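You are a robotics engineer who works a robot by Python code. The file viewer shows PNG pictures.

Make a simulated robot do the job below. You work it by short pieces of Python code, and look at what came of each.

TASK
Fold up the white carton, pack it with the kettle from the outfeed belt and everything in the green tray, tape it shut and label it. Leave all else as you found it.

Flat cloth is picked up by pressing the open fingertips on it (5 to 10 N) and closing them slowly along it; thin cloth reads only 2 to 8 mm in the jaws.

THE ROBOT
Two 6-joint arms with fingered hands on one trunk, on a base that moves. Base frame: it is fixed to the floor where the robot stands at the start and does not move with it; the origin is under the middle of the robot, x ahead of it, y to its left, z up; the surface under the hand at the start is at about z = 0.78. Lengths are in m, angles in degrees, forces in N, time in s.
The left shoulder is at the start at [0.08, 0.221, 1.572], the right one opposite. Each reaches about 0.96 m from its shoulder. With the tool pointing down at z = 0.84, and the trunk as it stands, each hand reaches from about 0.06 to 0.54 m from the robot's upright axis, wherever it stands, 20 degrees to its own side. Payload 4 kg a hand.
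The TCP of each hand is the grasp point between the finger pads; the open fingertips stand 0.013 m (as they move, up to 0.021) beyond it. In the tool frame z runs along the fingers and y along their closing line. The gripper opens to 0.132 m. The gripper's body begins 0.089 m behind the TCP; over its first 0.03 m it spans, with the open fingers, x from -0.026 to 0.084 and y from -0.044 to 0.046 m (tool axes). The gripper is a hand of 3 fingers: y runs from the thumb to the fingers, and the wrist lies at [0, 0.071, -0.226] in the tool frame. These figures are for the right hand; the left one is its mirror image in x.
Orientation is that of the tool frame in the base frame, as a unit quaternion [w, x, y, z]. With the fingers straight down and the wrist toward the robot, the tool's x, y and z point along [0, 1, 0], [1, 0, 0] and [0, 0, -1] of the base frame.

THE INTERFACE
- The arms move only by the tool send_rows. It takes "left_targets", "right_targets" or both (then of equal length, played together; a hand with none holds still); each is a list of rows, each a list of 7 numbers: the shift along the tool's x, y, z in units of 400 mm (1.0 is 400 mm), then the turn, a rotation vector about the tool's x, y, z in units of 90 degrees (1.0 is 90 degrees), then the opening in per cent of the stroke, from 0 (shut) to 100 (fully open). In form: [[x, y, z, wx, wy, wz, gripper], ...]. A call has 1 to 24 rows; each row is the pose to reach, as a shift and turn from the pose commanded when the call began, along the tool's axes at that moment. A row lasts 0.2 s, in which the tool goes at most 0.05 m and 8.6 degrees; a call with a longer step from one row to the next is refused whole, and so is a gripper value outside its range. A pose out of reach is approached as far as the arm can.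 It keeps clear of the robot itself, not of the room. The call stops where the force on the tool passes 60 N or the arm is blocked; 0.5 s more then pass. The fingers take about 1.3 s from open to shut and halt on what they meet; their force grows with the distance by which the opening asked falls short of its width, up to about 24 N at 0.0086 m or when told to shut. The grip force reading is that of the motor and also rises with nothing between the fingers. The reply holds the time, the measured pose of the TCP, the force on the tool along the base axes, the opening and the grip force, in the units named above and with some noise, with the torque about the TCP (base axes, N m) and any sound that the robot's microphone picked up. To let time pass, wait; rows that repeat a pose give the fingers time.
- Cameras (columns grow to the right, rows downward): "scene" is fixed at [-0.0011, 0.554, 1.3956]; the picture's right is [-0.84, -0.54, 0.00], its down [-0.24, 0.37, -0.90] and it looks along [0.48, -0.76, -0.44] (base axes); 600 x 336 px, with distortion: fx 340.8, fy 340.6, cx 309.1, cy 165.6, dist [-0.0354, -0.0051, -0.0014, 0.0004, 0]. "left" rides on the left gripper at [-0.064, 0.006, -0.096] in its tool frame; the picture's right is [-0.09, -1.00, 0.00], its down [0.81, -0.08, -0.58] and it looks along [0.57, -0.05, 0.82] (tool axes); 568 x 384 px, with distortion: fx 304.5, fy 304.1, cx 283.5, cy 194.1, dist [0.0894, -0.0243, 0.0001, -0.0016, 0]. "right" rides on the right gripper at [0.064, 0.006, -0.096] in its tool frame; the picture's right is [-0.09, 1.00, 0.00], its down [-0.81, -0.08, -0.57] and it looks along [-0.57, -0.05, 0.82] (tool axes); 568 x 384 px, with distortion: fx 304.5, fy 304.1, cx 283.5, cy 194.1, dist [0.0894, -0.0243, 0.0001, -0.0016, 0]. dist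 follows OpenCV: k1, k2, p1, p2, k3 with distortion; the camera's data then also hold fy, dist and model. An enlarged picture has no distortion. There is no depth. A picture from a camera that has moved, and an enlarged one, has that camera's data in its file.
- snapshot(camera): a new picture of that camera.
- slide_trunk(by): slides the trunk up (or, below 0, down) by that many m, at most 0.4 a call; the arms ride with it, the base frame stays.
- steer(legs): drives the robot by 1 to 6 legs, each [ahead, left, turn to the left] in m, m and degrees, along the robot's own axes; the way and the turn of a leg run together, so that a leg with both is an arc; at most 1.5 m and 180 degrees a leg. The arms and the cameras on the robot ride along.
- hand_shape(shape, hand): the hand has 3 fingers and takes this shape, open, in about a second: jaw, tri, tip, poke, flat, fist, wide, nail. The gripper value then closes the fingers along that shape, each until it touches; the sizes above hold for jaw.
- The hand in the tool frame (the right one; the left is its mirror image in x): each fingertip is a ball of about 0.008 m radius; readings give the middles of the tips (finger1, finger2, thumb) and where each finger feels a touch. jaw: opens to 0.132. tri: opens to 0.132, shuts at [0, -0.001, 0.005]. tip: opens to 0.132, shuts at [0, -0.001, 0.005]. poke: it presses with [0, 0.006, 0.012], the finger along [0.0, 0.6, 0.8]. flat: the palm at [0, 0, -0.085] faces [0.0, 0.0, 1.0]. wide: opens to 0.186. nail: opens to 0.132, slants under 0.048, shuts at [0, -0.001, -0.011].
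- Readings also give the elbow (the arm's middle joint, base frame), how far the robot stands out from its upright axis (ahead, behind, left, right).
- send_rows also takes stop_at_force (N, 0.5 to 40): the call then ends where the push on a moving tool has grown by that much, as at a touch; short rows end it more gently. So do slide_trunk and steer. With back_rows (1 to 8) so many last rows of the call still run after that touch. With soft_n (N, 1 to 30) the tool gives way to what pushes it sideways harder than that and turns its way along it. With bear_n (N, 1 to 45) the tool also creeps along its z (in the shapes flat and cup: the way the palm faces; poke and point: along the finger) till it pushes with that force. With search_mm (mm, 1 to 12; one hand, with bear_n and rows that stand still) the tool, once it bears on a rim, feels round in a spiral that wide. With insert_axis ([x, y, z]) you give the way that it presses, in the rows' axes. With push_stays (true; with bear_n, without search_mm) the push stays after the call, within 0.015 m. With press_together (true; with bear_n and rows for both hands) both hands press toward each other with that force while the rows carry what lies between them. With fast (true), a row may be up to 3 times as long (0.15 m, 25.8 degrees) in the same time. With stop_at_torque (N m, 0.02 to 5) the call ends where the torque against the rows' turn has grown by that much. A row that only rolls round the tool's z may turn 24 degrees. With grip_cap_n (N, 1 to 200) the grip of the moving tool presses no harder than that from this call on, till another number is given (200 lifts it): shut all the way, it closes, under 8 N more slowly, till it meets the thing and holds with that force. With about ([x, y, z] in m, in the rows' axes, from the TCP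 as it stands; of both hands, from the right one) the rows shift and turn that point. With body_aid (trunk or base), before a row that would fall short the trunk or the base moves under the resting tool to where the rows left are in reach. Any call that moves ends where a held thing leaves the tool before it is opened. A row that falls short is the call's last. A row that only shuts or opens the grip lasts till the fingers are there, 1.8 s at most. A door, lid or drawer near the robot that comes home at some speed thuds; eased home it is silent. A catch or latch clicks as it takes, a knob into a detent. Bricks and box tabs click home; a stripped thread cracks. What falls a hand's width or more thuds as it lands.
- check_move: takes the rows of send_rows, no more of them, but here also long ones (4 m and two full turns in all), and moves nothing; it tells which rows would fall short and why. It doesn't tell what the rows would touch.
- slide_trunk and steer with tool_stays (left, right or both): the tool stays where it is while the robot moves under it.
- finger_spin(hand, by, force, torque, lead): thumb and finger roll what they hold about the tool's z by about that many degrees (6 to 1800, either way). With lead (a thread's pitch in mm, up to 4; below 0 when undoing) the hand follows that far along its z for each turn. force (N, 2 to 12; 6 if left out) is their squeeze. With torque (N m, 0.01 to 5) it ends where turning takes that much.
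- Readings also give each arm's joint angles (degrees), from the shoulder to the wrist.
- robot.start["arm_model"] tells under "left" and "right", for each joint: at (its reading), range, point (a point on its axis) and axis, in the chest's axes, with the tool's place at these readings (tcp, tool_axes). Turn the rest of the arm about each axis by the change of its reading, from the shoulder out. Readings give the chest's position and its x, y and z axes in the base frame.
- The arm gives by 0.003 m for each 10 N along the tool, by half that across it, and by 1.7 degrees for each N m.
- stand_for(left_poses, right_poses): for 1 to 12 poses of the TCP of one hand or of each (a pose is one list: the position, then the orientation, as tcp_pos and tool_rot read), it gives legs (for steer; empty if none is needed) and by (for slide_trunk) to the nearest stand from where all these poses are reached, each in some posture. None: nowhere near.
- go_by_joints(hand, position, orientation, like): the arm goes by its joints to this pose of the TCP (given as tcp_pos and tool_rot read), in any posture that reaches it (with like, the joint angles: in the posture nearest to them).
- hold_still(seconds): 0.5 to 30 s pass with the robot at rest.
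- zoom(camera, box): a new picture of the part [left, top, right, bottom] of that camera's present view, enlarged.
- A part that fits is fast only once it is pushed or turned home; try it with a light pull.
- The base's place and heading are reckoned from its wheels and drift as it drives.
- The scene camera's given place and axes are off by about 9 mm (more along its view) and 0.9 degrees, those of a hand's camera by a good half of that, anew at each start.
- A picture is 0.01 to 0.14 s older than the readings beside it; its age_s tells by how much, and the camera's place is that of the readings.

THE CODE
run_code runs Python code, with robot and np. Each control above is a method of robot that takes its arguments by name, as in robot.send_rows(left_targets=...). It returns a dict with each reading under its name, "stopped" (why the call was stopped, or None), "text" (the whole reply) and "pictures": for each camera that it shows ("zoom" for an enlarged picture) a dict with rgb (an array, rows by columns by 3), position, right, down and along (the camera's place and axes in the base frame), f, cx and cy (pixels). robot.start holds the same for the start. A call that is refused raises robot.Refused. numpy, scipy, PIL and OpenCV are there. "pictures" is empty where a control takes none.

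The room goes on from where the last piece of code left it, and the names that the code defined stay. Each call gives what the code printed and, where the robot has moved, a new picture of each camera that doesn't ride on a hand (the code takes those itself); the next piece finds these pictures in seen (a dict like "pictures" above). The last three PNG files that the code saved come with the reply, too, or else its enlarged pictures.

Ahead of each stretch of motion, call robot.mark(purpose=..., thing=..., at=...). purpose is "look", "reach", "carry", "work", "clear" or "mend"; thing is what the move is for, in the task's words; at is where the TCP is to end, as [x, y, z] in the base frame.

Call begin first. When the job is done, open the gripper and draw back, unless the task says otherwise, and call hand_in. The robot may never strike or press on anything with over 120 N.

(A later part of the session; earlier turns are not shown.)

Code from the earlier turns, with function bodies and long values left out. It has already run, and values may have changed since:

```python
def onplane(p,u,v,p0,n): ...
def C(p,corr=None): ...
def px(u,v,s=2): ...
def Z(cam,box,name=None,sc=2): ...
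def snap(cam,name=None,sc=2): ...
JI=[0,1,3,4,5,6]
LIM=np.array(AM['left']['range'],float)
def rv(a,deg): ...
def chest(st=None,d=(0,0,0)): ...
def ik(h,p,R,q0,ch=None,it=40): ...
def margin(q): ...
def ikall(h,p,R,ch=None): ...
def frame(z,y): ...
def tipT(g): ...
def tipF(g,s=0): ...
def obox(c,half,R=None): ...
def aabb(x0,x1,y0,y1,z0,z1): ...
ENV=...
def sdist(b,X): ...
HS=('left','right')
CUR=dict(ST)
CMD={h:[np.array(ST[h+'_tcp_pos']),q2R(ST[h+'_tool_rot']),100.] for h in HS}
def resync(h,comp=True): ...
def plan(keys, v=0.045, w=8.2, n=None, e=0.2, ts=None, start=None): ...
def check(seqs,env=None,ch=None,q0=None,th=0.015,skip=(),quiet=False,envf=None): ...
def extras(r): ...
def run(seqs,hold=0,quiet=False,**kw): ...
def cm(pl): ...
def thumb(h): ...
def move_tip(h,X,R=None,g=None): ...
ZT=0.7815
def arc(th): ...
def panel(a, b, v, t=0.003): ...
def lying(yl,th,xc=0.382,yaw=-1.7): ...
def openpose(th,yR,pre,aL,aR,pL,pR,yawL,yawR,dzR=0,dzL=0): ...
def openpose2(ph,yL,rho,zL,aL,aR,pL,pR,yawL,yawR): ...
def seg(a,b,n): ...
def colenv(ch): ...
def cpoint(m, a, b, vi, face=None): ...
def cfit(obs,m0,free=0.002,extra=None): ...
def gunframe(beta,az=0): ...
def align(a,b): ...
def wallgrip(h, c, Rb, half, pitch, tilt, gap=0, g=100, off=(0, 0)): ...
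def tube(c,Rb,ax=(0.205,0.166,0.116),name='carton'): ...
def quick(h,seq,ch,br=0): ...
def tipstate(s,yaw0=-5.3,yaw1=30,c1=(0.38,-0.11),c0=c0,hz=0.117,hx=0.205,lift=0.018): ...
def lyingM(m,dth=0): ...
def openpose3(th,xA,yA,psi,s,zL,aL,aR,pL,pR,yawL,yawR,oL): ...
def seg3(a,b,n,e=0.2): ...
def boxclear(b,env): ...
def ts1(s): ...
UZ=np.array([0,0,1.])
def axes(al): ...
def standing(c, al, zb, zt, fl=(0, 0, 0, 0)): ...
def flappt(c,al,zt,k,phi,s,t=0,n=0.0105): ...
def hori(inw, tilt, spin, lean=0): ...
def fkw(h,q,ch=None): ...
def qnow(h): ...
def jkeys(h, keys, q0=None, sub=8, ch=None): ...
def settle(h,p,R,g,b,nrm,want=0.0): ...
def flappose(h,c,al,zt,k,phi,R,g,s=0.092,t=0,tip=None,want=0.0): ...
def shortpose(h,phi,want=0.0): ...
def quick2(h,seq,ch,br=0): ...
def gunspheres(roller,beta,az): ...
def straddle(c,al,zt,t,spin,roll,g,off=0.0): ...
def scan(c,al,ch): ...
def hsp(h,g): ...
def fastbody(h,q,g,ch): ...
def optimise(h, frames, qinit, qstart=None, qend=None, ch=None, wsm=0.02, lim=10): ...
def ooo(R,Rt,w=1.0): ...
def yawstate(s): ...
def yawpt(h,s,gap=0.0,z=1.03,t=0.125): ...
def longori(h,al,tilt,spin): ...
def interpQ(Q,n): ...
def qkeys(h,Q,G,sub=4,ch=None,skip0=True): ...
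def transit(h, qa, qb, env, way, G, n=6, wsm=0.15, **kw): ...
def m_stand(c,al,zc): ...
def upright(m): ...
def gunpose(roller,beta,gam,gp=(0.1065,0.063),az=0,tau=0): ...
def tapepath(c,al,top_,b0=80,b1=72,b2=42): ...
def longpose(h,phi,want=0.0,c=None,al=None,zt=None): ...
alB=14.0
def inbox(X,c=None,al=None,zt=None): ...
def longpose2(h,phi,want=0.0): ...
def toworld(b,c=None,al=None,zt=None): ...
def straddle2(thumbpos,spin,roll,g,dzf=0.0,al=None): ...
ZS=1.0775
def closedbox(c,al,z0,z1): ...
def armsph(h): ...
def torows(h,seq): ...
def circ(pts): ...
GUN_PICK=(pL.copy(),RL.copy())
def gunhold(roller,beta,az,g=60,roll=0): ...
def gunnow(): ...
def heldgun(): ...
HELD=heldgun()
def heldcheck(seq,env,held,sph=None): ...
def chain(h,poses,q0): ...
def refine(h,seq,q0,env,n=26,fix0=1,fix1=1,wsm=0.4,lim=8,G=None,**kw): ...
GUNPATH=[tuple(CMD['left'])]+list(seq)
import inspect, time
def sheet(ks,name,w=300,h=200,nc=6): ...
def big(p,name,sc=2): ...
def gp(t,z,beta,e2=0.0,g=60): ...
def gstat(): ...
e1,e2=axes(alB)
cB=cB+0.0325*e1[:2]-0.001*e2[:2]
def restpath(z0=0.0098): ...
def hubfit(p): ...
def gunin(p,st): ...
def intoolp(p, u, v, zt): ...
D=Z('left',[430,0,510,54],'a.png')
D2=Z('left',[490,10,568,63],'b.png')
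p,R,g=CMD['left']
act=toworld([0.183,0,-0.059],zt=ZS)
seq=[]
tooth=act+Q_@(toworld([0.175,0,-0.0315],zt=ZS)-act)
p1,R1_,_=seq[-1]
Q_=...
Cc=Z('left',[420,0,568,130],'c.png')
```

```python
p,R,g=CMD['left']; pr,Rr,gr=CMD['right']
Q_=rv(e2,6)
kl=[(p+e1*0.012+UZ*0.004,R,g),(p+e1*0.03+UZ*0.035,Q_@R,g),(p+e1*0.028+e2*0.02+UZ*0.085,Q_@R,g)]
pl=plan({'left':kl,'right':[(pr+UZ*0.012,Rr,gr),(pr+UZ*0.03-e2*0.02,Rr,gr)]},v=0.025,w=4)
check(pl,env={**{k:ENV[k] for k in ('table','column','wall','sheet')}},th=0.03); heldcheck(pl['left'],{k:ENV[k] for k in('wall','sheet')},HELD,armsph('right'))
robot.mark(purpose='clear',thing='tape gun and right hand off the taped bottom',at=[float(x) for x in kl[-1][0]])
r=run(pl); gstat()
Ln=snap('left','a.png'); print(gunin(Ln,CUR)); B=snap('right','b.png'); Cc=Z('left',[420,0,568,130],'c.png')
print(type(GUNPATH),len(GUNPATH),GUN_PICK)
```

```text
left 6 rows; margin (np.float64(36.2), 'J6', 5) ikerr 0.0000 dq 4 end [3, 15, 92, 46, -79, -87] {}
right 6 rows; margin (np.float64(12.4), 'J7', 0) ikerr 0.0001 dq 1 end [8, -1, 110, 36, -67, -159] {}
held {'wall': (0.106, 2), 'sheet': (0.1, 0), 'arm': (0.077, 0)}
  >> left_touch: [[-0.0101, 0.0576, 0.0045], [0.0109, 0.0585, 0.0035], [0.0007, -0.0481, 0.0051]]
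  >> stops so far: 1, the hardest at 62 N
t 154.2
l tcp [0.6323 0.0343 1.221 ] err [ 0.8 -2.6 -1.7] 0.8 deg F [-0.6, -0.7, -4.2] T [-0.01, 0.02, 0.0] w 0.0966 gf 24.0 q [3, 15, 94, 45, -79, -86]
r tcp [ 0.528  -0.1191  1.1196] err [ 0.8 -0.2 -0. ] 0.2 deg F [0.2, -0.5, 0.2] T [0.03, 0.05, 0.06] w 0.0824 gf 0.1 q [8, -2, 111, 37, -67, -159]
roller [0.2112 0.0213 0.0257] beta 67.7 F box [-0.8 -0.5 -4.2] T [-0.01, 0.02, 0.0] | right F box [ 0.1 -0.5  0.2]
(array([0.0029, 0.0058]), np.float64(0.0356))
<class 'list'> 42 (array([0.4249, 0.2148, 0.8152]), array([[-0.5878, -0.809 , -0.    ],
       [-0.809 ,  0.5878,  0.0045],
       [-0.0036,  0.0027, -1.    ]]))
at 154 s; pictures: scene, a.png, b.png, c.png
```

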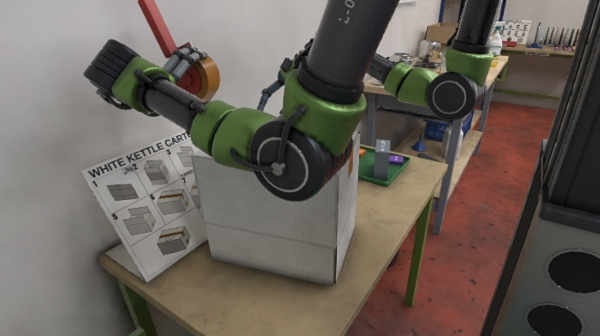

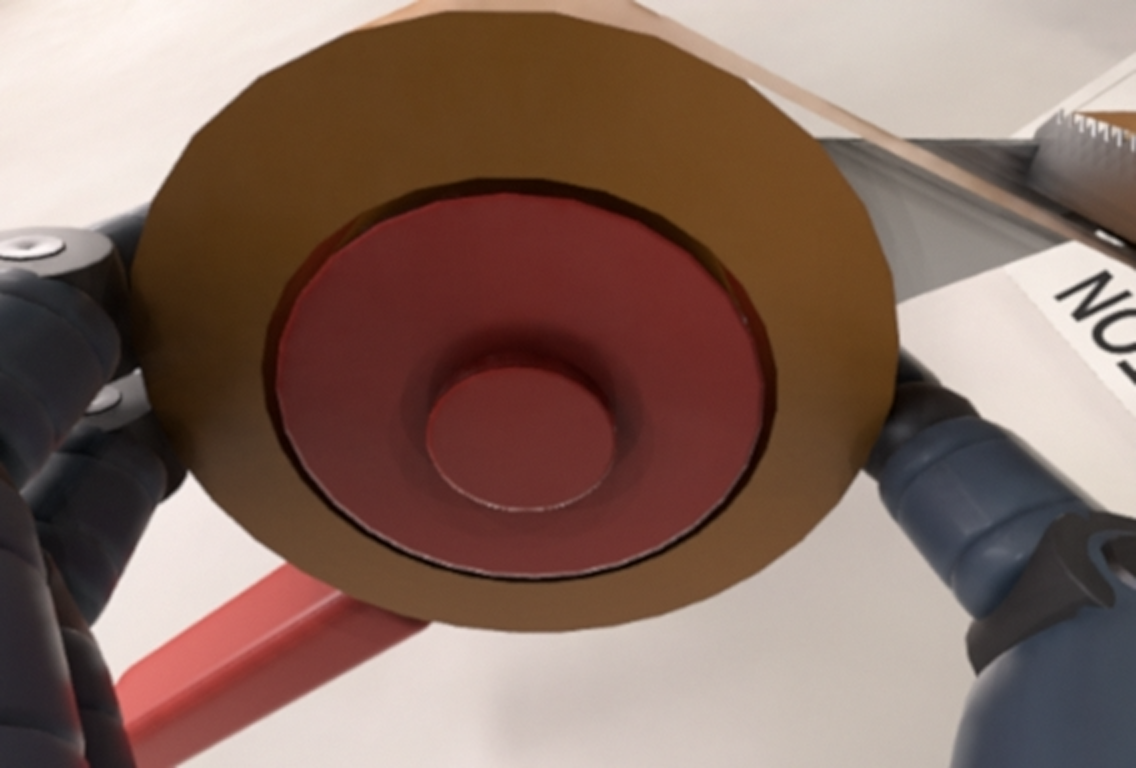

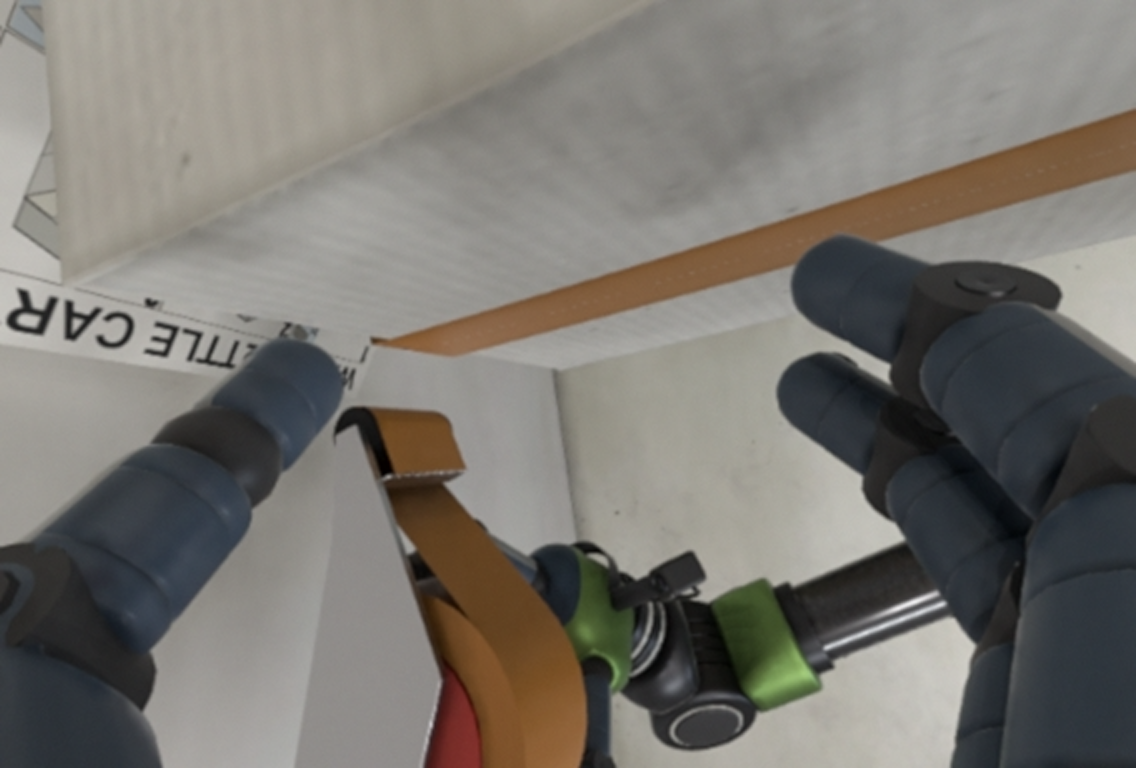

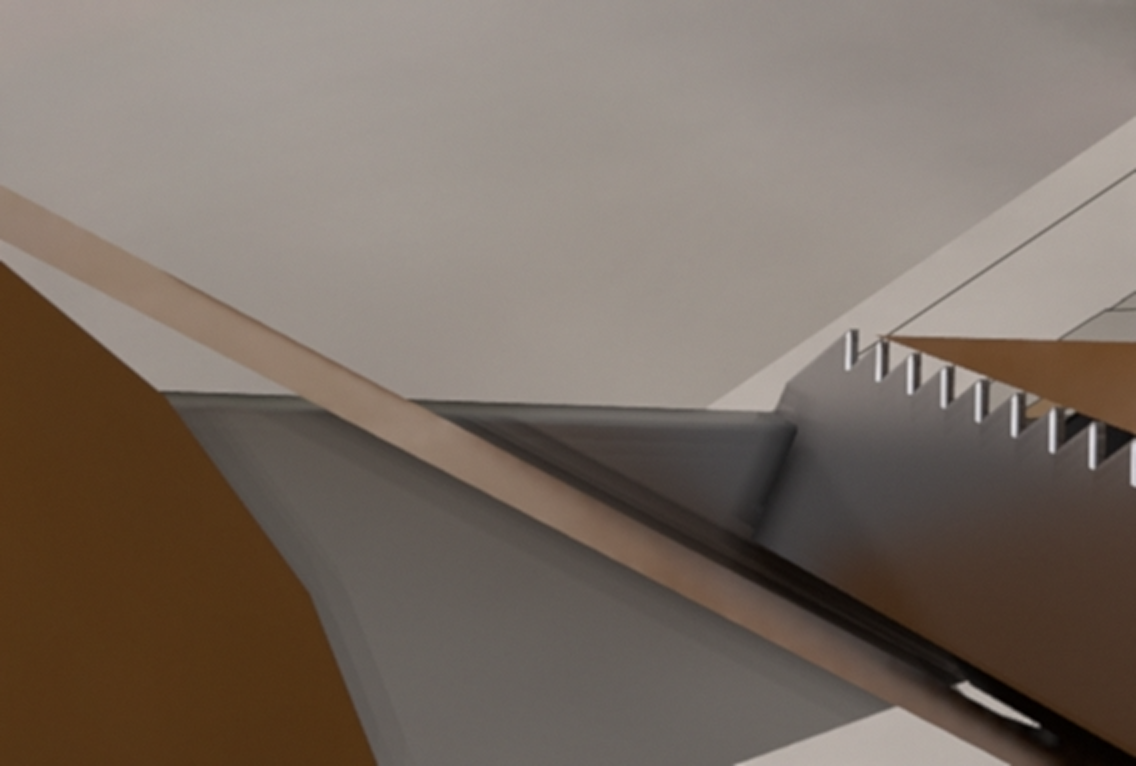

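```python
resync('left',comp=False); resync('right')
qp=ikall('left',GUN_PICK[0],GUN_PICK[1],chest(CUR)); print([q[JI].round() for q in qp])
Qg=chain('left',GUNPATH,[q for q in qp if q[6]>60][0] if any(q[6]>60 for q in qp) else qp[0])
for i in range(0,42,4): print(i,GUNPATH[i][0].round(3),Qg[i][JI].round())
print(LIM)
def flipgrip(h,c,Rb,rho,tau,gap=0.0,g=100,off=(0,0),half=0.1165):
    # tool z along the inward normal; tool y at angle rho in the wall (0: local +x, 90: local +z); tau tilts about the contact line
    m=1 if h=='right' else -1; inw=np.array([0,m,0.]); y=np.array([np.cos(np.radians(rho)),0,np.sin(np.radians(rho))])
    R=frame(inw,y); T=tipT(g); mid0=R@(T+tipF(g,0))/2
    if tau!=0:
        Rt=rv(y,tau)@R; s=1 if (Rt@tipF(g,1))@inw>(Rt@tipF(g,-1))@inw else -1
        F=tipF(g,s); ax=R@(F-T); ax-=inw*(ax@inw); Q_=rv(ax/np.linalg.norm(ax),tau); piv=R@T
        p=piv-Q_@piv; R=Q_@R
        p=p+0.009*np.radians(tau)*np.cross(ax/np.linalg.norm(ax),-inw)
    else: p=np.zeros(3)
    p=p-mid0+np.array([off[0],-m*(half+0.0095+gap),off[1]])
    return np.array(c)+Rb@p,Rb@R,g
def trychain(h,poses,ch):
    best=None
    for q in ikall(h,poses[0][0],poses[0][1],ch):
        for k in (-360,0,360):
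            q0=q.copy(); Q=[]; em=0
            for p,R,g in poses: q0,e=ik(h,p,R,q0,ch,30); Q.append(q0.copy()); em=max(em,e)
            if em>1e-3: break
            Q=np.array(Q); m=min(margin(x) for x in Q); 
            if best is None or m>best[0]: best=(m,Q,np.abs(Q[:,5]).min())
            break
    return best
res=[]
for dz in (0,-0.115,-0.23):
  ch=chest(CUR,(0,0,dz))
  for h in HS:
    for sg in (1,-1):
      for rho0 in range(0,360,30):
        poses=[]
        for ph in np.linspace(0,180,10):
            Rb=rv(UZ,7)@rv([0,1,0],sg*ph); poses.append(flipgrip(h,[0.41,-0.05,0.93+0.09*min(1,np.sin(np.radians(ph))*1.6)],Rb,rho0,0))
        b_=trychain(h,poses,ch)
        if b_ and b_[0]>-12: print(dz,h,sg,rho0,round(b_[0]),b_[1][:,JI].min(0).round(),b_[1][:,JI].max(0).round())
```

```text
[array([  7.,  -8.,  78.,  38., -45., 116.]), array([   7.,   -8.,   78., -142.,   45.,  -64.])]
0 [0.425 0.215 0.815] [  7.  -8.  78.  38. -45. 116.]
4 [0.418 0.225 0.858] [  4. -13.  90.  29. -50. 115.]
8 [0.411 0.235 0.892] [ -3. -19.  99.  16. -50. 104.]
12 [0.413 0.239 0.948] [-11. -25. 108.   3. -49.  94.]
16 [0.416 0.233 1.026] [-18. -32. 118.  -9. -49.  82.]
20 [0.412 0.215 1.12 ] [-24. -39. 129. -21. -47.  68.]
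24 [0.414 0.152 1.227] [-32. -42. 138. -29. -41.  58.]
28 [0.366 0.048 1.233] [-49. -45. 137. -32. -37.  47.]
32 [ 0.289 -0.04   1.236] [-64. -45. 136. -33. -32.  34.]
36 [ 0.2   -0.075  1.19 ] [-77. -47. 133. -34. -32.  20.]
40 [ 0.191 -0.095  1.147] [-80. -43. 128. -41. -38.   9.]
[[-107.  107.]
 [ -66.  124.]
 [   0.    0.]
 [   2.  147.]
 [-164.  164.]
 [-115.  115.]
 [-172.  172.]]
0 left 1 210 8 [  14.  -17.   21. -134.   61.  -86.] [ 19.  14.  91. -60. 107. 101.]
0 left -1 30 8 [  14.  -17.   22. -134.   61.  -86.] [ 19.  14.  91. -60. 107. 101.]
-0.115 left 1 210 -9 [  14.  -22.   76. -129.   62.  -58.] [ 19.  -0. 113. -62. 124. 124.]
-0.115 left 1 240 5 [  15.  -22.   65. -131.   62.  -86.] [ 19.  -6. 113. -55. 110. 101.]
-0.115 left 1 270 -2 [  16.  -22.   56. -131.   62. -113.] [ 19.  -0. 113. -53. 117.  79.]
-0.115 left -1 30 -9 [  14.  -22.   76. -129.   62.  -58.] [ 19.  -0. 113. -62. 124. 124.]
-0.115 left -1 60 5 [  15.  -22.   65. -131.   62.  -86.] [ 19.  -6. 113. -55. 110. 101.]
-0.115 left -1 90 -2 [  16.  -22.   56. -131.   62. -113.] [ 19.  -0. 113. -53. 117.  79.]
-0.115 right 1 240 -7 [  24.   -3.   36. -144.   89.  -81.] [ 32.  16.  95. -68. 122.  81.]
-0.115 right -1 60 -7 [  24.   -3.   36. -144.   89.  -81.] [ 32.  16.  95. -68. 122.  81.]
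-0.23 left 1 240 -6 [  15.  -23.   95. -126.   62.  -69.] [ 19.  -7. 131. -54. 121. 118.]
-0.23 left 1 270 11 [  16.  -23.   88. -129.   62.  -94.] [ 19. -10. 131. -51. 104.  94.]
-0.23 left 1 300 -6 [  15.  -23.   85. -126.   62. -118.] [ 19.  -5. 129. -50. 121.  68.]
-0.23 left -1 60 -6 [  15.  -23.   95. -126.   62.  -69.] [ 19.  -7. 131. -54. 121. 119.]
-0.23 left -1 90 11 [  16.  -23.   88. -129.   62.  -94.] [ 19. -10. 131. -51. 104.  94.]
-0.23 left -1 120 -6 [  15.  -23.   85. -126.   62. -118.] [ 19.  -5. 129. -50. 121.  68.]
-0.23 right 1 270 -9 [  26.   -3.   68. -131.   88.  -79.] [ 32.   9. 112. -51. 124.  77.]
-0.23 right -1 90 -9 [  26.   -3.   68. -131.   88.  -79.] [ 32.   9. 112. -51. 124.  77.]
at 154 s; pictures: none, as the robot has not moved
```

```python
ENV['handle']=obox([0.305,0.168,0.81],[0.068,0.02,0.017],rv(UZ,8.8))
def flipstate(ph,sg,c0=None,c1=(0.405,-0.04),a0=14,a1=10,am=2,cm_=(0.40,-0.02),zc=0.929):
    c0=cB if c0 is None else c0; u=ph/180; t=np.radians(ph)
    # lowest corner clearance; long flaps make the section 0.332 x 0.297
    z=ZT+0.166*abs(np.sin(t))+0.1485*abs(np.cos(t)); z=max(z,ZT+0.2228 if 48<ph<132 else 0)
    w=np.sin(np.pi*u)**0.6 if 0<u<1 else 0
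    xy=(1-w)*((1-u)*np.array(c0)+u*np.array(c1))+w*np.array(cm_); al=(1-w)*((1-u)*a0+u*a1)+w*am
    return np.r_[xy,z+0.012*min(1,w*3)],rv(UZ,al)@rv([0,1,0],sg*ph)
FE={k:ENV[k] for k in ('table','sheet','printer','tray','lid','items','roll','roller','handle','column','wall')}
def score(h,q,g,ch,env):
    t,R,A,r,n=fastbody(h,q,g,ch); d=min((sdist(b,A)-r).min() for b in env.values())
    return min(margin(q),d*600,abs(q[5])-8),d
PH=np.array([0,15,35,60,90,120,145,165,180]); TAU=np.arange(-48,49,12)
def search(h,sg,rho0,dz,br,**kw):
    ch=chest(CUR,(0,0,dz)); S=np.full((len(PH),len(TAU)),-99.); Qs={}
    for i,ph in enumerate(PH):
        c,Rb=flipstate(ph,sg,**kw); q=None
        for j,tau in enumerate(TAU):
            p,R,g=flipgrip(h,c,Rb,rho0,tau)
            if q is not None:
                q,e=ik(h,p,R,q,ch,12)
                if e>1e-3 or np.sign(q[5])!=(-1,1)[br]: q=None
            if q is None:
                sol=ikall(h,p,R,ch)
                if not sol: continue
                q=sol[br]
            q=(q+180)%360-180; Qs[i,j]=q.copy(); S[i,j]=score(h,q,g,ch,FE)[0]
    best={j:(S[0,j],[j]) for j in range(len(TAU))}
    for i in range(1,len(PH)):
        nb={}
        for j in range(len(TAU)):
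            c_=[(min(best[k][0],S[i,j])-0.02*abs(j-k),best[k][1]+[j]) for k in best if abs(k-j)<=1+(PH[i]-PH[i-1]>=25) and (i,j) in Qs and (i-1,k) in Qs and np.abs(Qs[i,j]-Qs[i-1,k]).max()<75]
            if c_: nb[j]=max(c_,key=lambda x:x[0])
        best=nb
        if not best: return None
    s,js=max(best.values(),key=lambda x:x[0]); return s,TAU[js],np.array([Qs[i,j] for i,j in enumerate(js)])
t0=time.time(); RES={}
for dz in (-0.115,):
  for h in HS:
    for sg in (1,-1):
      for br in (0,1):
        for rho0 in range(0,360,30):
            o=search(h,sg,rho0,dz,br)
            if o and o[0]>-3: RES[dz,h,sg,br,rho0]=o; print(dz,h,sg,br,rho0,round(o[0],1),o[1].tolist(),o[2][0,JI].round().astype(int),o[2][-1,JI].round().astype(int))
print(time.time()-t0)
```

```text
-0.115 left 1 1 210 3.3 [-12, -12, -12, -12, 12, 24, 24, 36, 36] [ 17 -20  90 -65  61 -61] [  11  -19  114 -136  112  159]
-0.115 left 1 1 240 13.0 [-12, -12, 0, 0, 0, 12, 12, 12, 24] [ 17 -16  79 -53  81 -94] [  17  -23  109 -135   94  120]
-0.115 left 1 1 270 16.1 [-24, -12, -12, -12, -12, -12, -12, 0, 0] [  14  -16   73  -46   94 -130] [  19  -14   96 -131   92   78]
-0.115 left -1 1 30 6.7 [36, 36, 24, 12, 0, -12, -12, -12, -12] [   9  -16  112 -135  108  163] [ 22 -23  92 -69  69 -58]
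-0.115 left -1 1 60 15.0 [12, 12, 12, 0, 0, 0, 0, 0, 0] [  17  -13   98 -131   99  115] [ 20 -10  68 -55  98 -86]
-0.115 left -1 1 90 14.7 [12, 0, -12, -12, -12, -12, -12, -12, -24] [  17  -19   99 -128   77   88] [  19  -18   74  -51  100 -126]
-0.115 right 1 1 240 12.6 [48, 36, 24, 0, -24, -24, -36, -48, -48] [ 29 -10  88 -74  81 -86] [  27  -16  109 -145  102  116]
-0.115 right 1 1 270 10.3 [48, 36, 24, 0, -12, -12, -12, -12, -12] [  28   -2   61  -56  105 -120] [  28    2   80 -134  104   67]
-0.115 right -1 1 60 12.1 [-48, -48, -36, -36, -36, -24, 0, 12, 24] [  22   -6  101 -144  103  117] [ 33  -3  73 -70 101 -79]
-0.115 right -1 1 90 8.8 [-48, -36, -24, 0, 24, 36, 36, 48, 48] [  28  -11   91 -126   81   87] [  34  -11   70  -57  106 -119]
73.42740201950073
at 154 s; pictures: none, as the robot has not moved
```

```python
CM=np.array([0.40,-0.025]); AM=4.0; CE=np.array([0.405,-0.04]); AE=10.0
def qstate(step,u,sg,lift=0.012):
    # quarter turn; local frame is re-zeroed at the start of each step (x along the table, z up)
    (ca,aa),(cb,ab),hx,hz=[((cB,14.0),(CM,AM),0.166,0.1485),((CM,AM),(CE,AE),0.1485,0.166)][step]
    v=np.clip((u-0.04)/0.92,0,1); ph=90*(0.5*v+0.5*(0.5-0.5*np.cos(np.pi*v))); t=np.radians(ph)
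    z=ZT+hx*np.sin(t)+hz*np.cos(t)+np.interp(u,[0,0.08,0.9,1],[0,lift,lift,0])
    w=np.clip((u-0.03)/0.45,0,1) if step==0 else np.clip((u-0.45)/0.5,0,1); w=w*w*(3-2*w)
    return np.r_[ca+(cb-ca)*w,z],rv(UZ,aa+(ab-aa)*w)@rv([0,1,0],sg*ph),(hx,0.1165,hz)
US=np.linspace(0,1,7)
def qsearch(h,step,sg,rho0,tau,dz,off):
    ch=chest(CUR,(0,0,dz)); Q=[]; q=None; sc=99; dm=9
    for u in US:
        c,Rb,_=qstate(step,u,sg); p,R,g=flipgrip(h,c,Rb,rho0,tau,off=off)
        if q is None:
            sol=ikall(h,p,R,ch)
            if not sol: return None
            q=sol[0]
        else:
            q,e=ik(h,p,R,q,ch,25)
            if e>1e-3: return None
        m=margin(q)
        if m<0: return None
        s,d=score(h,q,g,ch,FE); sc=min(sc,s); dm=min(dm,d); Q.append(q.copy())
    return sc,dm,np.array(Q)
t0=time.time()
for dz in (0,-0.1):
 for step in (0,1):
  for sg in (1,-1):
    for h in HS:
        # grip at the centre of mass: 0.04 toward the closed end
        off=(0,0.04) if step==0 else (sg*0.04,0)
        out=[]
        for rho0 in range(0,360,30):
            for tau in (-50,-35,35,50):
                o=qsearch(h,step,sg,rho0,tau,dz,off)
                if o: out.append((round(o[0]),round(o[1],3),rho0,tau,o[2][0,JI].round().astype(int).tolist(),o[2][-1,JI].round().astype(int).tolist()))
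        out.sort(key=lambda x:-x[0]); print(dz,step,sg,h,out[:2])
print(time.time()-t0)
```

```text
0 0 1 left [(7, np.float64(0.012), 270, -35, [7, -11, 51, 143, -97, 28], [15, -12, 89, 66, -56, 159]), (3, np.float64(0.006), 120, 35, [6, -19, 68, 116, -39, -160], [13, -6, 86, 39, -106, -39])]
0 0 1 right [(6, np.float64(0.022), 120, -50, [29, 8, 33, 92, -71, -155], [15, -5, 91, 27, -109, -36]), (2, np.float64(0.064), 120, -35, [29, 13, 33, 79, -75, -156], [19, 3, 76, 32, -113, -51])]
0 0 -1 left [(-11, np.float64(-0.018), 30, 50, [1, -19, 107, 35, -94, -7], [16, -19, 54, 123, -55, -169]), (-19, np.float64(-0.031), 30, 35, [10, -14, 97, 43, -100, -27], [29, -18, 62, 93, -63, -159])]
0 0 -1 right []
0 1 1 left [(12, np.float64(0.02), 120, 35, [20, -9, 54, 99, -56, -157], [12, -13, 82, 40, -93, -40]), (4, np.float64(0.012), 120, 50, [10, -10, 47, 128, -51, -168], [2, -19, 94, 34, -86, -20])]
0 1 1 right [(11, np.float64(0.037), 120, -50, [27, 0, 37, 103, -65, -161], [18, -2, 79, 22, -104, -49]), (8, np.float64(0.068), 120, -35, [30, 3, 42, 86, -69, -157], [21, 8, 60, 25, -107, -64])]
0 1 -1 left []
0 1 -1 right []
-0.1 0 1 left [(1, np.float64(0.035), 180, -35, [9, -22, 118, 50, -52, -171], [10, 20, 55, 40, -110, -130]), (0, np.float64(-0.001), 300, -35, [9, -11, 61, 136, -112, 14], [18, -22, 106, 88, -55, 131])]
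-0.1 0 1 right [(3, np.float64(0.048), 270, 35, [28, 4, 58, 122, -112, 70], [21, -5, 100, 61, -77, 169]), (0, np.float64(0.036), 150, -35, [26, 12, 42, 99, -86, -172], [24, -9, 101, 40, -105, -65])]
-0.1 0 -1 left [(-17, np.float64(-0.028), 30, 50, [1, -18, 124, 36, -108, 2], [16, -34, 86, 110, -47, -147]), (-32, np.float64(-0.053), 30, 35, [10, -16, 115, 47, -111, -14], [30, -30, 91, 84, -64, -139])]
-0.1 0 -1 right [(-21, np.float64(-0.035), 180, 50, [15, 3, 103, 49, -85, 168], [42, -23, 79, 123, -107, 59])]
-0.1 1 1 left [(4, np.float64(0.007), 120, 35, [20, -20, 86, 85, -55, -133], [12, -18, 104, 42, -106, -29]), (4, np.float64(0.006), 120, 50, [10, -24, 82, 110, -40, -143], [2, -23, 114, 34, -99, -11])]
-0.1 1 1 right [(8, np.float64(0.045), 270, 35, [28, -5, 64, 124, -107, 63], [24, -3, 88, 64, -80, 156]), (8, np.float64(0.014), 270, 50, [27, -15, 74, 130, -95, 53], [19, -7, 100, 51, -77, 159])]
-0.1 1 -1 left [(-25, np.float64(-0.041), 180, -35, [19, -26, 117, 60, -66, 171], [13, -17, 61, 136, -99, 36])]
-0.1 1 -1 right [(-13, np.float64(-0.022), 180, 50, [21, -18, 120, 48, -79, 168], [34, -5, 51, 120, -111, 49])]
26.26393222808838
at 154 s; pictures: none, as the robot has not moved
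```

```python
TAU=np.arange(-60,61,12); t0=time.time()
for dz,cm_ in [(0.0,(0.27,0.0)),(0.0,(0.33,0.0)),(-0.05,(0.25,0.0))]:
  for h in HS:
    for sg,rhos in ((1,(105,120,135,270,300,330,0)),):
        for rho0 in rhos:
            o=search(h,sg,rho0,dz,0,cm_=cm_,am=0,c1=(0.385,-0.03),a1=5)
            if o and o[0]>-8: print(dz,cm_,h,sg,rho0,round(o[0],1),o[1].tolist(),'J6',o[2][:,5].round().astype(int).tolist(),'J7',o[2][[0,-1],6].round().astype(int).tolist())
print(time.time()-t0)
```

```text
81.22105312347412
at 154 s; pictures: none, as the robot has not moved
```

```python
t0=time.time(); BEST={}
CM=np.array([0.385,-0.015]); AM=2.0
for dz in (0,-0.04):
 for step in (0,1):
    for h in HS:
        for grp in ((110,120,130,140),(255,265,275,285)):
            out=[]
            for off in ([(0,0.04),(-0.03,0.04),(-0.03,0.07)] if step==0 else [(0.04,0),(0.02,0.03),(0.02,0.06)]):
              for rho0 in grp:
                sgn=(1 if h=='left' else -1)*(1 if grp[0]<200 else -1)
                for tau in (32,42,52):
                    o=qsearch(h,step,1,rho0,sgn*tau,dz,off)
                    if o: out.append((round(o[0],1),round(float(o[1]),3),off,rho0,sgn*tau,o[2][0,JI].round().astype(int).tolist(),o[2][-1,JI].round().astype(int).tolist()))
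            out.sort(key=lambda x:-x[0]); BEST[dz,step,h,grp[0]]=out
            for off in sorted(set(o[2] for o in out)): print(dz,step,h,[o for o in out if o[2]==off][0])
print(time.time()-t0)
```

```text
0 0 left (np.float64(-8.8), -0.015, (-0.03, 0.04), 120, 32, [8, -22, 72, 111, -40, -158], [16, -6, 89, 39, -113, -42])
0 0 left (np.float64(-6.5), -0.011, (-0.03, 0.07), 130, 32, [8, -23, 73, 120, -43, -170], [16, -5, 87, 39, -105, -49])
0 0 left (np.float64(5.7), 0.011, (0, 0.04), 120, 32, [9, -19, 69, 109, -41, -155], [16, -4, 83, 38, -109, -45])
0 0 left (np.float64(-0.5), -0.001, (-0.03, 0.04), 275, -32, [9, -10, 46, 138, -106, 24], [19, -14, 93, 72, -62, 154])
0 0 left (np.float64(4.6), 0.013, (-0.03, 0.07), 285, -32, [9, -10, 50, 136, -110, 19], [18, -12, 89, 81, -59, 141])
0 0 left (np.float64(10.2), 0.02, (0, 0.04), 265, -32, [9, -12, 55, 140, -94, 36], [18, -10, 86, 66, -62, 162])
0 0 right (np.float64(0.3), 0.006, (-0.03, 0.04), 120, -42, [33, 6, 40, 82, -77, -154], [17, -6, 94, 32, -115, -39])
0 0 right (np.float64(6.8), 0.011, (-0.03, 0.07), 130, -42, [32, 7, 39, 89, -80, -161], [17, -6, 92, 34, -106, -45])
0 0 right (np.float64(4.7), 0.026, (0, 0.04), 120, -42, [29, 11, 33, 85, -74, -156], [17, -5, 88, 31, -110, -42])
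0 0 right (np.float64(-17.0), -0.028, (-0.03, 0.04), 265, 52, [33, 0, 45, 118, -109, 50], [13, -9, 101, 42, -69, 171])
0 0 right (np.float64(2.7), 0.015, (-0.03, 0.07), 265, 42, [33, 3, 49, 116, -112, 60], [16, -3, 91, 53, -69, 168])
0 0 right (np.float64(-4.3), -0.007, (0, 0.04), 265, 52, [29, 4, 40, 120, -106, 48], [13, -8, 96, 44, -65, 167])
0 1 left (np.float64(17.8), 0.03, (0.02, 0.03), 120, 32, [27, -15, 68, 86, -63, -148], [13, -8, 80, 42, -97, -41])
0 1 left (np.float64(17.6), 0.031, (0.02, 0.06), 120, 32, [27, -18, 77, 83, -64, -142], [12, -4, 75, 42, -97, -41])
0 1 left (np.float64(14.0), 0.023, (0.04, 0), 120, 32, [24, -8, 55, 90, -61, -155], [13, -11, 79, 41, -94, -44])
0 1 left (np.float64(7.9), 0.033, (0.02, 0.03), 265, -32, [26, -8, 53, 122, -107, 51], [13, -13, 83, 71, -48, 159])
0 1 left (np.float64(11.7), 0.038, (0.02, 0.06), 265, -32, [26, -13, 65, 124, -103, 57], [13, -9, 79, 70, -48, 160])
0 1 left (np.float64(5.8), 0.01, (0.04, 0), 265, -42, [21, -6, 45, 129, -103, 38], [8, -18, 89, 58, -43, 165])
0 1 right (np.float64(9.0), 0.071, (0.02, 0.03), 130, -32, [32, -5, 54, 89, -73, -163], [21, 10, 59, 29, -103, -71])
0 1 right (np.float64(14.0), 0.037, (0.02, 0.06), 130, -42, [31, -11, 61, 97, -70, -158], [18, 6, 67, 29, -99, -60])
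0 1 right (np.float64(9.3), 0.043, (0.04, 0), 120, -42, [29, -4, 46, 95, -65, -158], [20, 3, 70, 24, -106, -57])
0 1 right (np.float64(11.8), 0.028, (0.02, 0.03), 255, 42, [33, -14, 67, 119, -96, 63], [16, 8, 67, 51, -73, 160])
0 1 right (np.float64(13.8), 0.067, (0.02, 0.06), 255, 32, [32, -11, 69, 117, -101, 73], [18, 16, 50, 61, -71, 155])
0 1 right (np.float64(15.3), 0.046, (0.04, 0), 255, 42, [29, -8, 54, 120, -97, 56], [18, 5, 67, 51, -73, 157])
-0.04 0 left (np.float64(-14.9), -0.025, (-0.03, 0.04), 130, 32, [8, -24, 76, 118, -43, -168], [17, -10, 100, 40, -111, -45])
-0.04 0 left (np.float64(-12.8), -0.021, (-0.03, 0.07), 130, 32, [8, -27, 84, 113, -40, -161], [16, -6, 95, 41, -111, -44])
-0.04 0 left (np.float64(0.5), 0.001, (0, 0.04), 130, 32, [9, -20, 74, 115, -43, -165], [17, -9, 94, 39, -107, -49])
-0.04 0 left (np.float64(-5.2), -0.009, (-0.03, 0.04), 285, -32, [9, -12, 54, 136, -109, 21], [20, -18, 101, 78, -62, 147])
-0.04 0 left (np.float64(-0.3), -0.001, (-0.03, 0.07), 285, -32, [9, -17, 66, 138, -104, 26], [18, -13, 97, 77, -60, 148])
-0.04 0 left (np.float64(6.5), 0.014, (0, 0.04), 285, -32, [10, -8, 51, 136, -108, 22], [20, -16, 95, 80, -61, 142])
-0.04 0 right (np.float64(-3.9), -0.007, (-0.03, 0.04), 130, -42, [32, 5, 45, 89, -80, -158], [19, -10, 104, 34, -112, -43])
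-0.04 0 right (np.float64(7.4), 0.041, (-0.03, 0.07), 140, -32, [31, 7, 49, 88, -85, -164], [20, -4, 92, 39, -108, -58])
-0.04 0 right (np.float64(7.0), 0.012, (0, 0.04), 130, -42, [28, 9, 38, 92, -78, -160], [19, -10, 98, 33, -108, -46])
-0.04 0 right (np.float64(-26.4), -0.044, (-0.03, 0.04), 275, 52, [32, 0, 47, 123, -115, 47], [14, -14, 111, 47, -67, 166])
-0.04 0 right (np.float64(-16.5), -0.028, (-0.03, 0.07), 275, 52, [32, -5, 60, 125, -110, 54], [13, -9, 107, 46, -66, 168])
-0.04 0 right (np.float64(3.5), 0.016, (0, 0.04), 265, 42, [29, 5, 48, 118, -109, 61], [18, -8, 97, 53, -71, 169])
-0.04 1 left (np.float64(11.6), 0.019, (0.02, 0.03), 130, 32, [26, -16, 73, 92, -65, -155], [13, -14, 91, 42, -94, -44])
-0.04 1 left (np.float64(12.9), 0.021, (0.02, 0.06), 130, 32, [26, -19, 81, 90, -65, -149], [13, -10, 88, 42, -95, -43])
-0.04 1 left (np.float64(14.0), 0.023, (0.04, 0), 120, 32, [24, -13, 69, 85, -62, -145], [13, -14, 89, 42, -100, -39])
-0.04 1 left (np.float64(4.6), 0.022, (0.02, 0.03), 265, -32, [26, -14, 68, 124, -102, 59], [13, -16, 92, 65, -51, 167])
-0.04 1 left (np.float64(7.4), 0.032, (0.02, 0.06), 275, -32, [25, -14, 69, 127, -108, 53], [13, -14, 89, 75, -47, 153])
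-0.04 1 left (np.float64(10.0), 0.024, (0.04, 0), 265, -32, [24, -7, 55, 124, -104, 53], [13, -19, 91, 69, -50, 162])
-0.04 1 right (np.float64(8.0), 0.023, (0.02, 0.03), 130, -42, [31, -12, 64, 97, -70, -156], [20, 0, 82, 29, -107, -58])
-0.04 1 right (np.float64(11.1), 0.062, (0.02, 0.06), 140, -32, [31, -10, 70, 94, -76, -161], [20, 8, 67, 34, -101, -73])
-0.04 1 right (np.float64(8.7), 0.027, (0.04, 0), 130, -42, [28, -5, 50, 101, -69, -163], [22, -3, 82, 28, -105, -61])
-0.04 1 right (np.float64(11.4), 0.019, (0.02, 0.03), 265, 42, [32, -15, 70, 123, -101, 59], [18, 2, 81, 56, -74, 157])
-0.04 1 right (np.float64(12.0), 0.02, (0.02, 0.06), 265, 42, [32, -18, 79, 124, -98, 63], [16, 6, 75, 56, -72, 158])
-0.04 1 right (np.float64(12.3), 0.029, (0.04, 0), 265, 42, [29, -9, 58, 124, -103, 52], [21, -1, 81, 56, -74, 153])
10.417994976043701
at 154 s; pictures: none, as the robot has not moved
```

```python
from scipy.optimize import minimize
def qs2(h,step,rho0,tau,off,q0=None):
    ch=chest(CUR); Q=[]; sc=99; q=q0
    for u in np.linspace(0,1,5):
        c,Rb,_=qstate(step,u,1); p,R,g=flipgrip(h,c,Rb,rho0,tau,off=off)
        q,e=ik(h,p,R,q,ch,30)
        s,d=score(h,q,g,ch,FE); sc=min(sc,s-e*3000,(q[3]-22)); Q.append(q.copy())
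    return sc,np.array(Q)
f7=lambda a:np.array([a[0],a[1],0,a[2],a[3],a[4],a[5]],float)
seeds={(0,'left'):f7([9,-12,55,140,-94,36]),(0,'right'):f7([29,11,33,85,-74,-156]),(1,'left'):f7([26,-13,65,124,-103,57]),(1,'right'):f7([31,-11,61,97,-70,-158])}
def obj(x,pr=False):
    global CM,AM
    CM=np.array([x[0],x[1]])/100; AM=x[2]; S=[]
    for st in (0,1):
        y=x[3+6*st:9+6*st]
        for h,(rho,tau) in zip(('left','right'),(y[2:4],y[4:6])):
            s,Q=qs2(h,st,rho,tau,y[:2]/100,seeds[st,h]); S.append(s)
            if pr: print(st,h,round(s,1),Q[0,JI].round(),Q[-1,JI].round())
    S=np.array(S); return np.log(np.exp(-S/2).sum())*2+max(0,36-x[0])**2+sum(max(0,abs(v)-5.5)**2 for v in (x[3],x[9],x[10]))+max(0,x[4]-9)**2+max(0,1.5-x[9])**2
x0=np.array([38,-1.5,1, 0,5,267,-32,126,-42, 2,5,266,-32,130,-42.])
t0=time.time(); sc_=np.array([1,1,2,1,1,4,4,4,4,1,1,4,4,4,4.]); best=(obj(x0),x0); rng=np.random.default_rng(0); sig=0.7
while time.time()-t0<60:
    x=best[1]+sig*sc_*rng.normal(size=15)*(rng.random(15)<0.35); v=obj(x)
    if v<best[0]: best=(v,x)
XF=best[1]; print(best[0],XF.round(1)); obj(XF,True)
```

```text
code125:19: RuntimeWarning: overflow encountered in exp
  S=np.array(S); return np.log(np.exp(-S/2).sum())*2+max(0,36-x[0])**2+sum(max(0,abs(v)-5.5)**2 for v in (x[3],x[9],x[10]))+max(0,x[4]-9)**2+max(0,1.5-x[9])**2
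-16.75327548388005 [ 42.8  -0.1   4.    4.4   9.3 264.2 -24.8 125.1 -53.5   5.6   5.8 265.6 -35.6 125.8 -38.5]
0 left 22.9 [ 14. -10.  65. 134. -91.  52.] [ 18.  10.  51.  80. -58. 147.]
0 right 22.4 [  22.    6.   44.  100.  -67. -149.] [  7.   5.  74.  28. -92. -34.]
1 left 17.8 [ 21.  -5.  57. 129. -97.  52.] [ 11.  -7.  73.  71. -45. 154.]
1 right 19.9 [  20.   -1.   54.   95.  -63. -152.] [ 17.  14.  49.  28. -95. -64.]
at 154 s; pictures: none, as the robot has not moved
```

```python
GF=58
def qs2(h,step,rho0,tau,off,q0=None,pr=False):
    ch=chest(CUR); Q=[]; sc=99; q=q0
    for u in np.linspace(0,1,5):
        c,Rb,hf=qstate(step,u,1); p,R,g=flipgrip(h,c,Rb,rho0,tau,off=off,g=GF)
        q,e=ik(h,p,R,q,ch,30)
        t,R_,A,r,n=fastbody(h,q,g,ch); d=min((sdist(b,A)-r).min() for b in FE.values())
        m=(n!='tip')&(n!='fing')&(n!='thumb'); dc=(sdist(obox(c,hf,Rb),A[m])-r[m]).min()
        sc=min(sc,min(margin(q),d*600,abs(q[5])-8,dc*900)-e*3000,(q[3]-22)); Q.append(q.copy())
    return sc,np.array(Q)
def obj(x,pr=False):
    global CM,AM
    CM=np.array([x[0],x[1]])/100; AM=x[2]; S=[]
    for st in (0,1):
        y=x[3+6*st:9+6*st]
        for h,(rho,tau) in zip(('left','right'),(y[2:4],y[4:6])):
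            s,Q=qs2(h,st,rho,tau,y[:2]/100,seeds[st,h]); S.append(max(s,-50))
            if pr: print(st,h,round(s,1),Q[0,JI].round(),Q[-1,JI].round())
    S=np.array(S); return np.log(np.exp(-S/2).sum())*2+max(0,36-x[0])**2+max(0,x[0]-42)**2+sum(max(0,abs(v)-4.5)**2 for v in (x[3],x[10]))+4*max(0,x[4]-7.3)**2+max(0,1.5-x[9])**2+max(0,x[9]-6)**2
x0=XF.copy(); x0[4]=7; x0[0]=41.5
t0=time.time(); best=(obj(x0),x0); sig=0.6
while time.time()-t0<60:
    x=best[1]+sig*sc_*rng.normal(size=15)*(rng.random(15)<0.35); v=obj(x)
    if v<best[0]: best=(v,x)
XF=best[1]; print(best[0],XF.round(1)); obj(XF,True)
for st in (0,1):
    w={}
    for u in np.linspace(0,1,13):
        c,Rb,hf=qstate(st,u,1)
        for k,d in boxclear(obox(c,hf,Rb),{k:FE[k] for k in ('sheet','printer','roll','roller','handle','lid','tray')}).items(): w[k]=min(w.get(k,9),round(d,3))
    print(st,w)
```

```text
-15.006620773389809 [ 41.8  -0.1   4.8   4.1   7.3 275.1 -38.4 119.9 -47.7   6.2   4.4 271.  -43.6 123.5 -34.6]
0 left 19.9 [  6. -11.  58. 144. -92.  27.] [ 16.  -3.  74.  71. -54. 146.]
0 right 16.2 [  24.   10.   38.   92.  -70. -148.] [ 10.   5.  72.  31. -99. -38.]
1 left 18.5 [ 19.  -7.  55. 133. -96.  38.] [  8. -11.  80.  65. -40. 153.]
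1 right 18.4 [  21.    3.   49.   91.  -66. -152.] [ 19.  17.  41.  28. -95. -69.]
0 {'sheet': 0.01, 'printer': 0.185, 'roll': 0.043, 'roller': 0.031, 'handle': 0.038, 'lid': 0.297, 'tray': 0.262}
1 {'sheet': 0.058, 'printer': 0.182, 'roll': 0.043, 'roller': 0.031, 'handle': 0.038, 'lid': 0.315, 'tray': 0.275}
at 154 s; pictures: none, as the robot has not moved
```

```python
CM=XF[:2]/100; AM=XF[2]
FP={(st,h):dict(rho=XF[3+6*st+2+2*i],tau=XF[3+6*st+3+2*i],off=XF[3+6*st:5+6*st]/100) for st in (0,1) for i,h in enumerate(('left','right'))}
def fpose(st,h,u,gap=0.0):
    c,Rb,hf=qstate(st,u,1); f=FP[st,h]; return flipgrip(h,c,Rb,f['rho'],f['tau'],gap=gap,g=GF,off=f['off'])
CB=closedbox(cB,alB,ZT,ZS)
E={**{k:ENV[k] for k in ('table','sheet','wall','column','printer','lid','items')},**CB}
E['chest']=aabb(-0.15,0.14,-0.17,0.17,1.35,1.9)
pg,Rg=GUN_PICK
pre=(pg+np.array([-0.004,0.008,0.05]),Rg,60); qb=ik('left',pre[0],pre[1],f7([7,-8,78,38,-45,116]),chest(CUR))[0]
qa=qnow('left')
Q,G=transit('left',qa,qb,E,[[0.56,0.17,1.22],[0.47,0.26,1.12],[0.42,0.25,0.98]],[60,60],n=10,wsm=0.25,held=HELD,mheld=0.03)
kl=qkeys('left',Q,G,2); kl[-1]=pre
for q in Q: print(q[JI].round(),fkw('left',q)[0].round(3))
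PRr=fpose(0,'right',0,gap=0.03); qbr=ik('right',PRr[0],PRr[1],f7([24,10,38,92,-70,-148]),chest(CUR))[0]
Qr,Gr=transit('right',qnow('right'),qbr,E,[CMD['right'][0]+[0.0,-0.05,0.0],PRr[0]+[0,-0.03,0.06]],[62,GF],n=4,wsm=0.2)
kr=qkeys('right',Qr,Gr,3); kr[-1]=PRr
pl=plan({'left':kl,'right':kr},v=0.045,w=8.3,e=0.12)
check(pl,env=E,th=0.03); heldcheck(pl['left'],E,HELD); print(cm(pl))
```

```text
[  3.  15.  93.  45. -79. -86.] [0.632 0.034 1.221]
[ 26.  29.  86.  50. -94. -72.] [0.704 0.272 1.314]
[  35.   34.   81.   55. -104.  -54.] [0.698 0.381 1.33 ]
[  40.   35.   76.   58. -108.  -32.] [0.694 0.444 1.305]
[  43.   35.   72.   60. -108.   -7.] [0.687 0.493 1.254]
[  44.   34.   69.   61. -108.   19.] [0.66  0.524 1.19 ]
[  46.   33.   68.   60. -108.   45.] [0.619 0.534 1.135]
[  46.   31.   68.   58. -108.   68.] [0.574 0.53  1.099]
[  45.   30.   70.   54. -103.   88.] [0.553 0.524 1.079]
[ 41.  26.  74.  49. -92. 103.] [0.561 0.506 1.062]
[ 33.  18.  81.  42. -75. 114.] [0.583 0.444 1.023]
[  8. -12.  90.  34. -53. 121.] [0.421 0.223 0.865]
left 47 rows; margin (np.float64(6.7), 'J6', 21) ikerr 0.0002 dq 8 end [8, -12, 90, 34, -53, 121] {'chest': (-0.012, 'upper', 45)}
right 47 rows; margin (np.float64(10.9), 'J7', 20) ikerr 0.0002 dq 4 end [28, 15, 31, 90, -73, -151] {'carton': (0.027, 'tip', 0), 'chest': (-0.008, 'upper', 1)}
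held {'table': (0.05, 46), 'sheet': (0.061, 40), 'wall': (0.03, 9), 'column': (0.308, 46), 'printer': (0.396, 0), 'lid': (0.609, 0), 'items': (0.566, 0), 'carton': (0.044, 0), 'chest': (0.455, 0)}
True
at 154 s; pictures: scene
```

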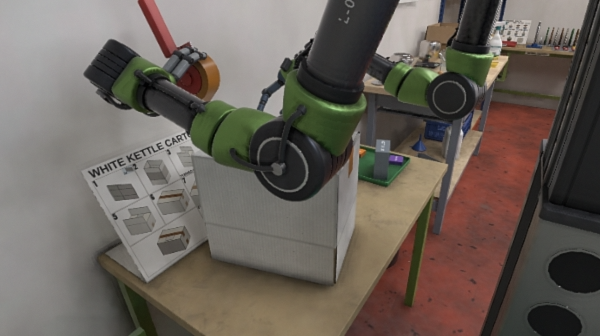

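```python
CH=E.pop('chest')
Q,G=transit('left',qa,qb,E,[[0.56,0.17,1.22],[0.47,0.26,1.12],[0.42,0.25,0.98]],[60,60],n=10,wsm=0.25,held=HELD,mheld=0.035)
kl=qkeys('left',Q,G,2); kl[-1]=pre
for q in Q: print(q[JI].round(),fkw('left',q)[0].round(3))
Qr,Gr=transit('right',qnow('right'),qbr,E,[CMD['right'][0]+[0.0,-0.05,0.0],PRr[0]+[0,-0.03,0.06]],[62,GF],n=4,wsm=0.2)
kr=qkeys('right',Qr,Gr,3); kr[-1]=PRr
for q in Qr: print(q[JI].round(),fkw('right',q)[0].round(3))
pl=plan({'left':kl,'right':kr},v=0.045,w=8.3,e=0.12)
check(pl,env=E,th=0.03); heldcheck(pl['left'],{**E,'chest':CH},HELD); print(cm(pl))
```

```text
[  3.  15.  93.  45. -79. -86.] [0.632 0.034 1.221]
[  7.  11.  97.  47. -80. -68.] [0.642 0.078 1.232]
[ 10.   7. 102.  48. -80. -50.] [0.646 0.124 1.231]
[ 14.   4. 105.  48. -80. -31.] [0.646 0.174 1.217]
[ 17.   0. 107.  45. -78. -12.] [0.641 0.232 1.187]
[ 18.  -5. 107.  41. -77.   6.] [0.607 0.269 1.114]
[ 18.  -8. 106.  40. -76.  25.] [0.567 0.279 1.05 ]
[ 16. -11. 104.  39. -73.  44.] [0.526 0.276 0.995]
[ 14. -12. 101.  38. -69.  63.] [0.489 0.268 0.95 ]
[ 12. -13.  98.  37. -64.  82.] [0.46  0.258 0.915]
[ 10. -12.  94.  36. -59. 102.] [0.437 0.243 0.887]
[  8. -12.  90.  34. -53. 121.] [0.421 0.223 0.865]
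[   8.   -1.  111.   37.  -67. -160.] [ 0.528 -0.119  1.12 ]
[  15.    4.   96.   49.  -68. -156.] [ 0.555 -0.14   1.107]
[  20.    8.   81.   62.  -70. -153.] [ 0.562 -0.155  1.093]
[  24.   11.   65.   72.  -71. -151.] [ 0.559 -0.179  1.065]
[  26.   13.   48.   81.  -72. -151.] [ 0.54  -0.184  1.028]
[  28.   15.   31.   90.  -73. -151.] [ 0.518 -0.19   0.996]
left 30 rows; margin (np.float64(34.8), 'J6', 6) ikerr 0.0001 dq 8 end [8, -12, 90, 34, -53, 121] {}
right 30 rows; margin (np.float64(12.7), 'J7', 0) ikerr 0.0002 dq 3 end [28, 15, 31, 90, -73, -151] {'carton': (0.018, 'tip', 14)}
held {'table': (0.05, 29), 'sheet': (0.117, 29), 'wall': (0.078, 4), 'column': (0.308, 29), 'printer': (0.39, 0), 'lid': (0.601, 0), 'items': (0.56, 0), 'carton': (0.03, 12), 'chest': (0.452, 0)}
True
at 154 s; pictures: scene
```

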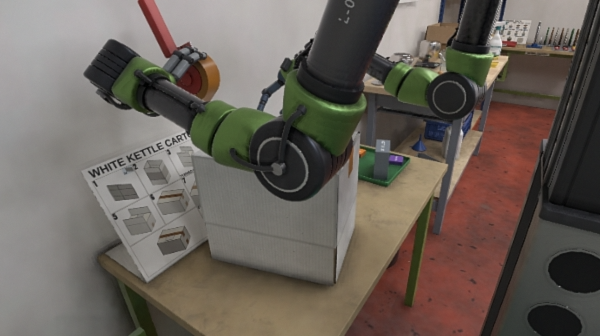

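```python
robot.mark(purpose='carry',thing='tape gun back to its place on the table',at=[float(x) for x in pg])
pl=plan({'left':kl+[(pg+np.array([0,0,0.014]),Rg,60)],'right':kr},v=0.045,w=8.3,e=0.12)
r=run(pl)
if not r['stopped']:
    seq=[(pg+UZ*dz,Rg,60) for dz in (0.009,0.005,0.002,-0.001,-0.004)]
    r=run({'left':seq},stop_at_force=3.5)
    a=Z('scene',[220,200,420,330],'a.png'); b=snap('right','b.png')
```

```text
>> left_touch: [[-0.0101, 0.0577, 0.0036], [0.0116, 0.0587, 0.0036], [0.0007, -0.047, 0.0052]]
  >> stops so far: 1, the hardest at 62 N
  >> left_touch: [[-0.01, 0.0586, 0.0035], [0.0109, 0.0578, 0.0035], [0.0005, -0.0465, 0.005]]
  >> stops so far: 1, the hardest at 62 N
t 161.5
l tcp [0.426  0.2133 0.828 ] err [ 1.1 -1.5 -1.2] 0.4 deg F [0.5, -0.8, -4.6] T [0.02, -0.04, 0.03] w 0.0964 gf 24.2 q [7, -10, 81, 37, -46, 117]
r tcp [ 0.5186 -0.1919  0.9954] err [ 0.3 -2.3 -0.6] 0.4 deg F [0.1, 0.3, 0.3] T [0.03, 0.02, 0.03] w 0.0778 gf 0.1 q [28, 14, 32, 90, -73, -150]
  >> left_touch: [[-0.0104, 0.0578, 0.0037], [0.0106, 0.0592, 0.0037], [0.0006, -0.0455, 0.0048]]
  >> stops so far: 1, the hardest at 62 N
  >> stopped in row 5 (left hand): the force on the tool changed by as much as was asked; the commanded pose now lies on the row's line, as far along as the tool got
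STOPPED: stopped in row 5 (left hand): the force on the tool changed by as much as was asked; the commanded pose now lies on the row's line, as far along as the tool got
t 163.0
l tcp [0.4243 0.2145 0.8164] err [0. 0. 0.] 0.0 deg F [0.6, -0.6, -2.2] T [0.05, 0.08, 0.03] w 0.0964 gf 23.9 q [7, -8, 78, 38, -45, 116]
at 163 s; pictures: scene, a.png, b.png
```

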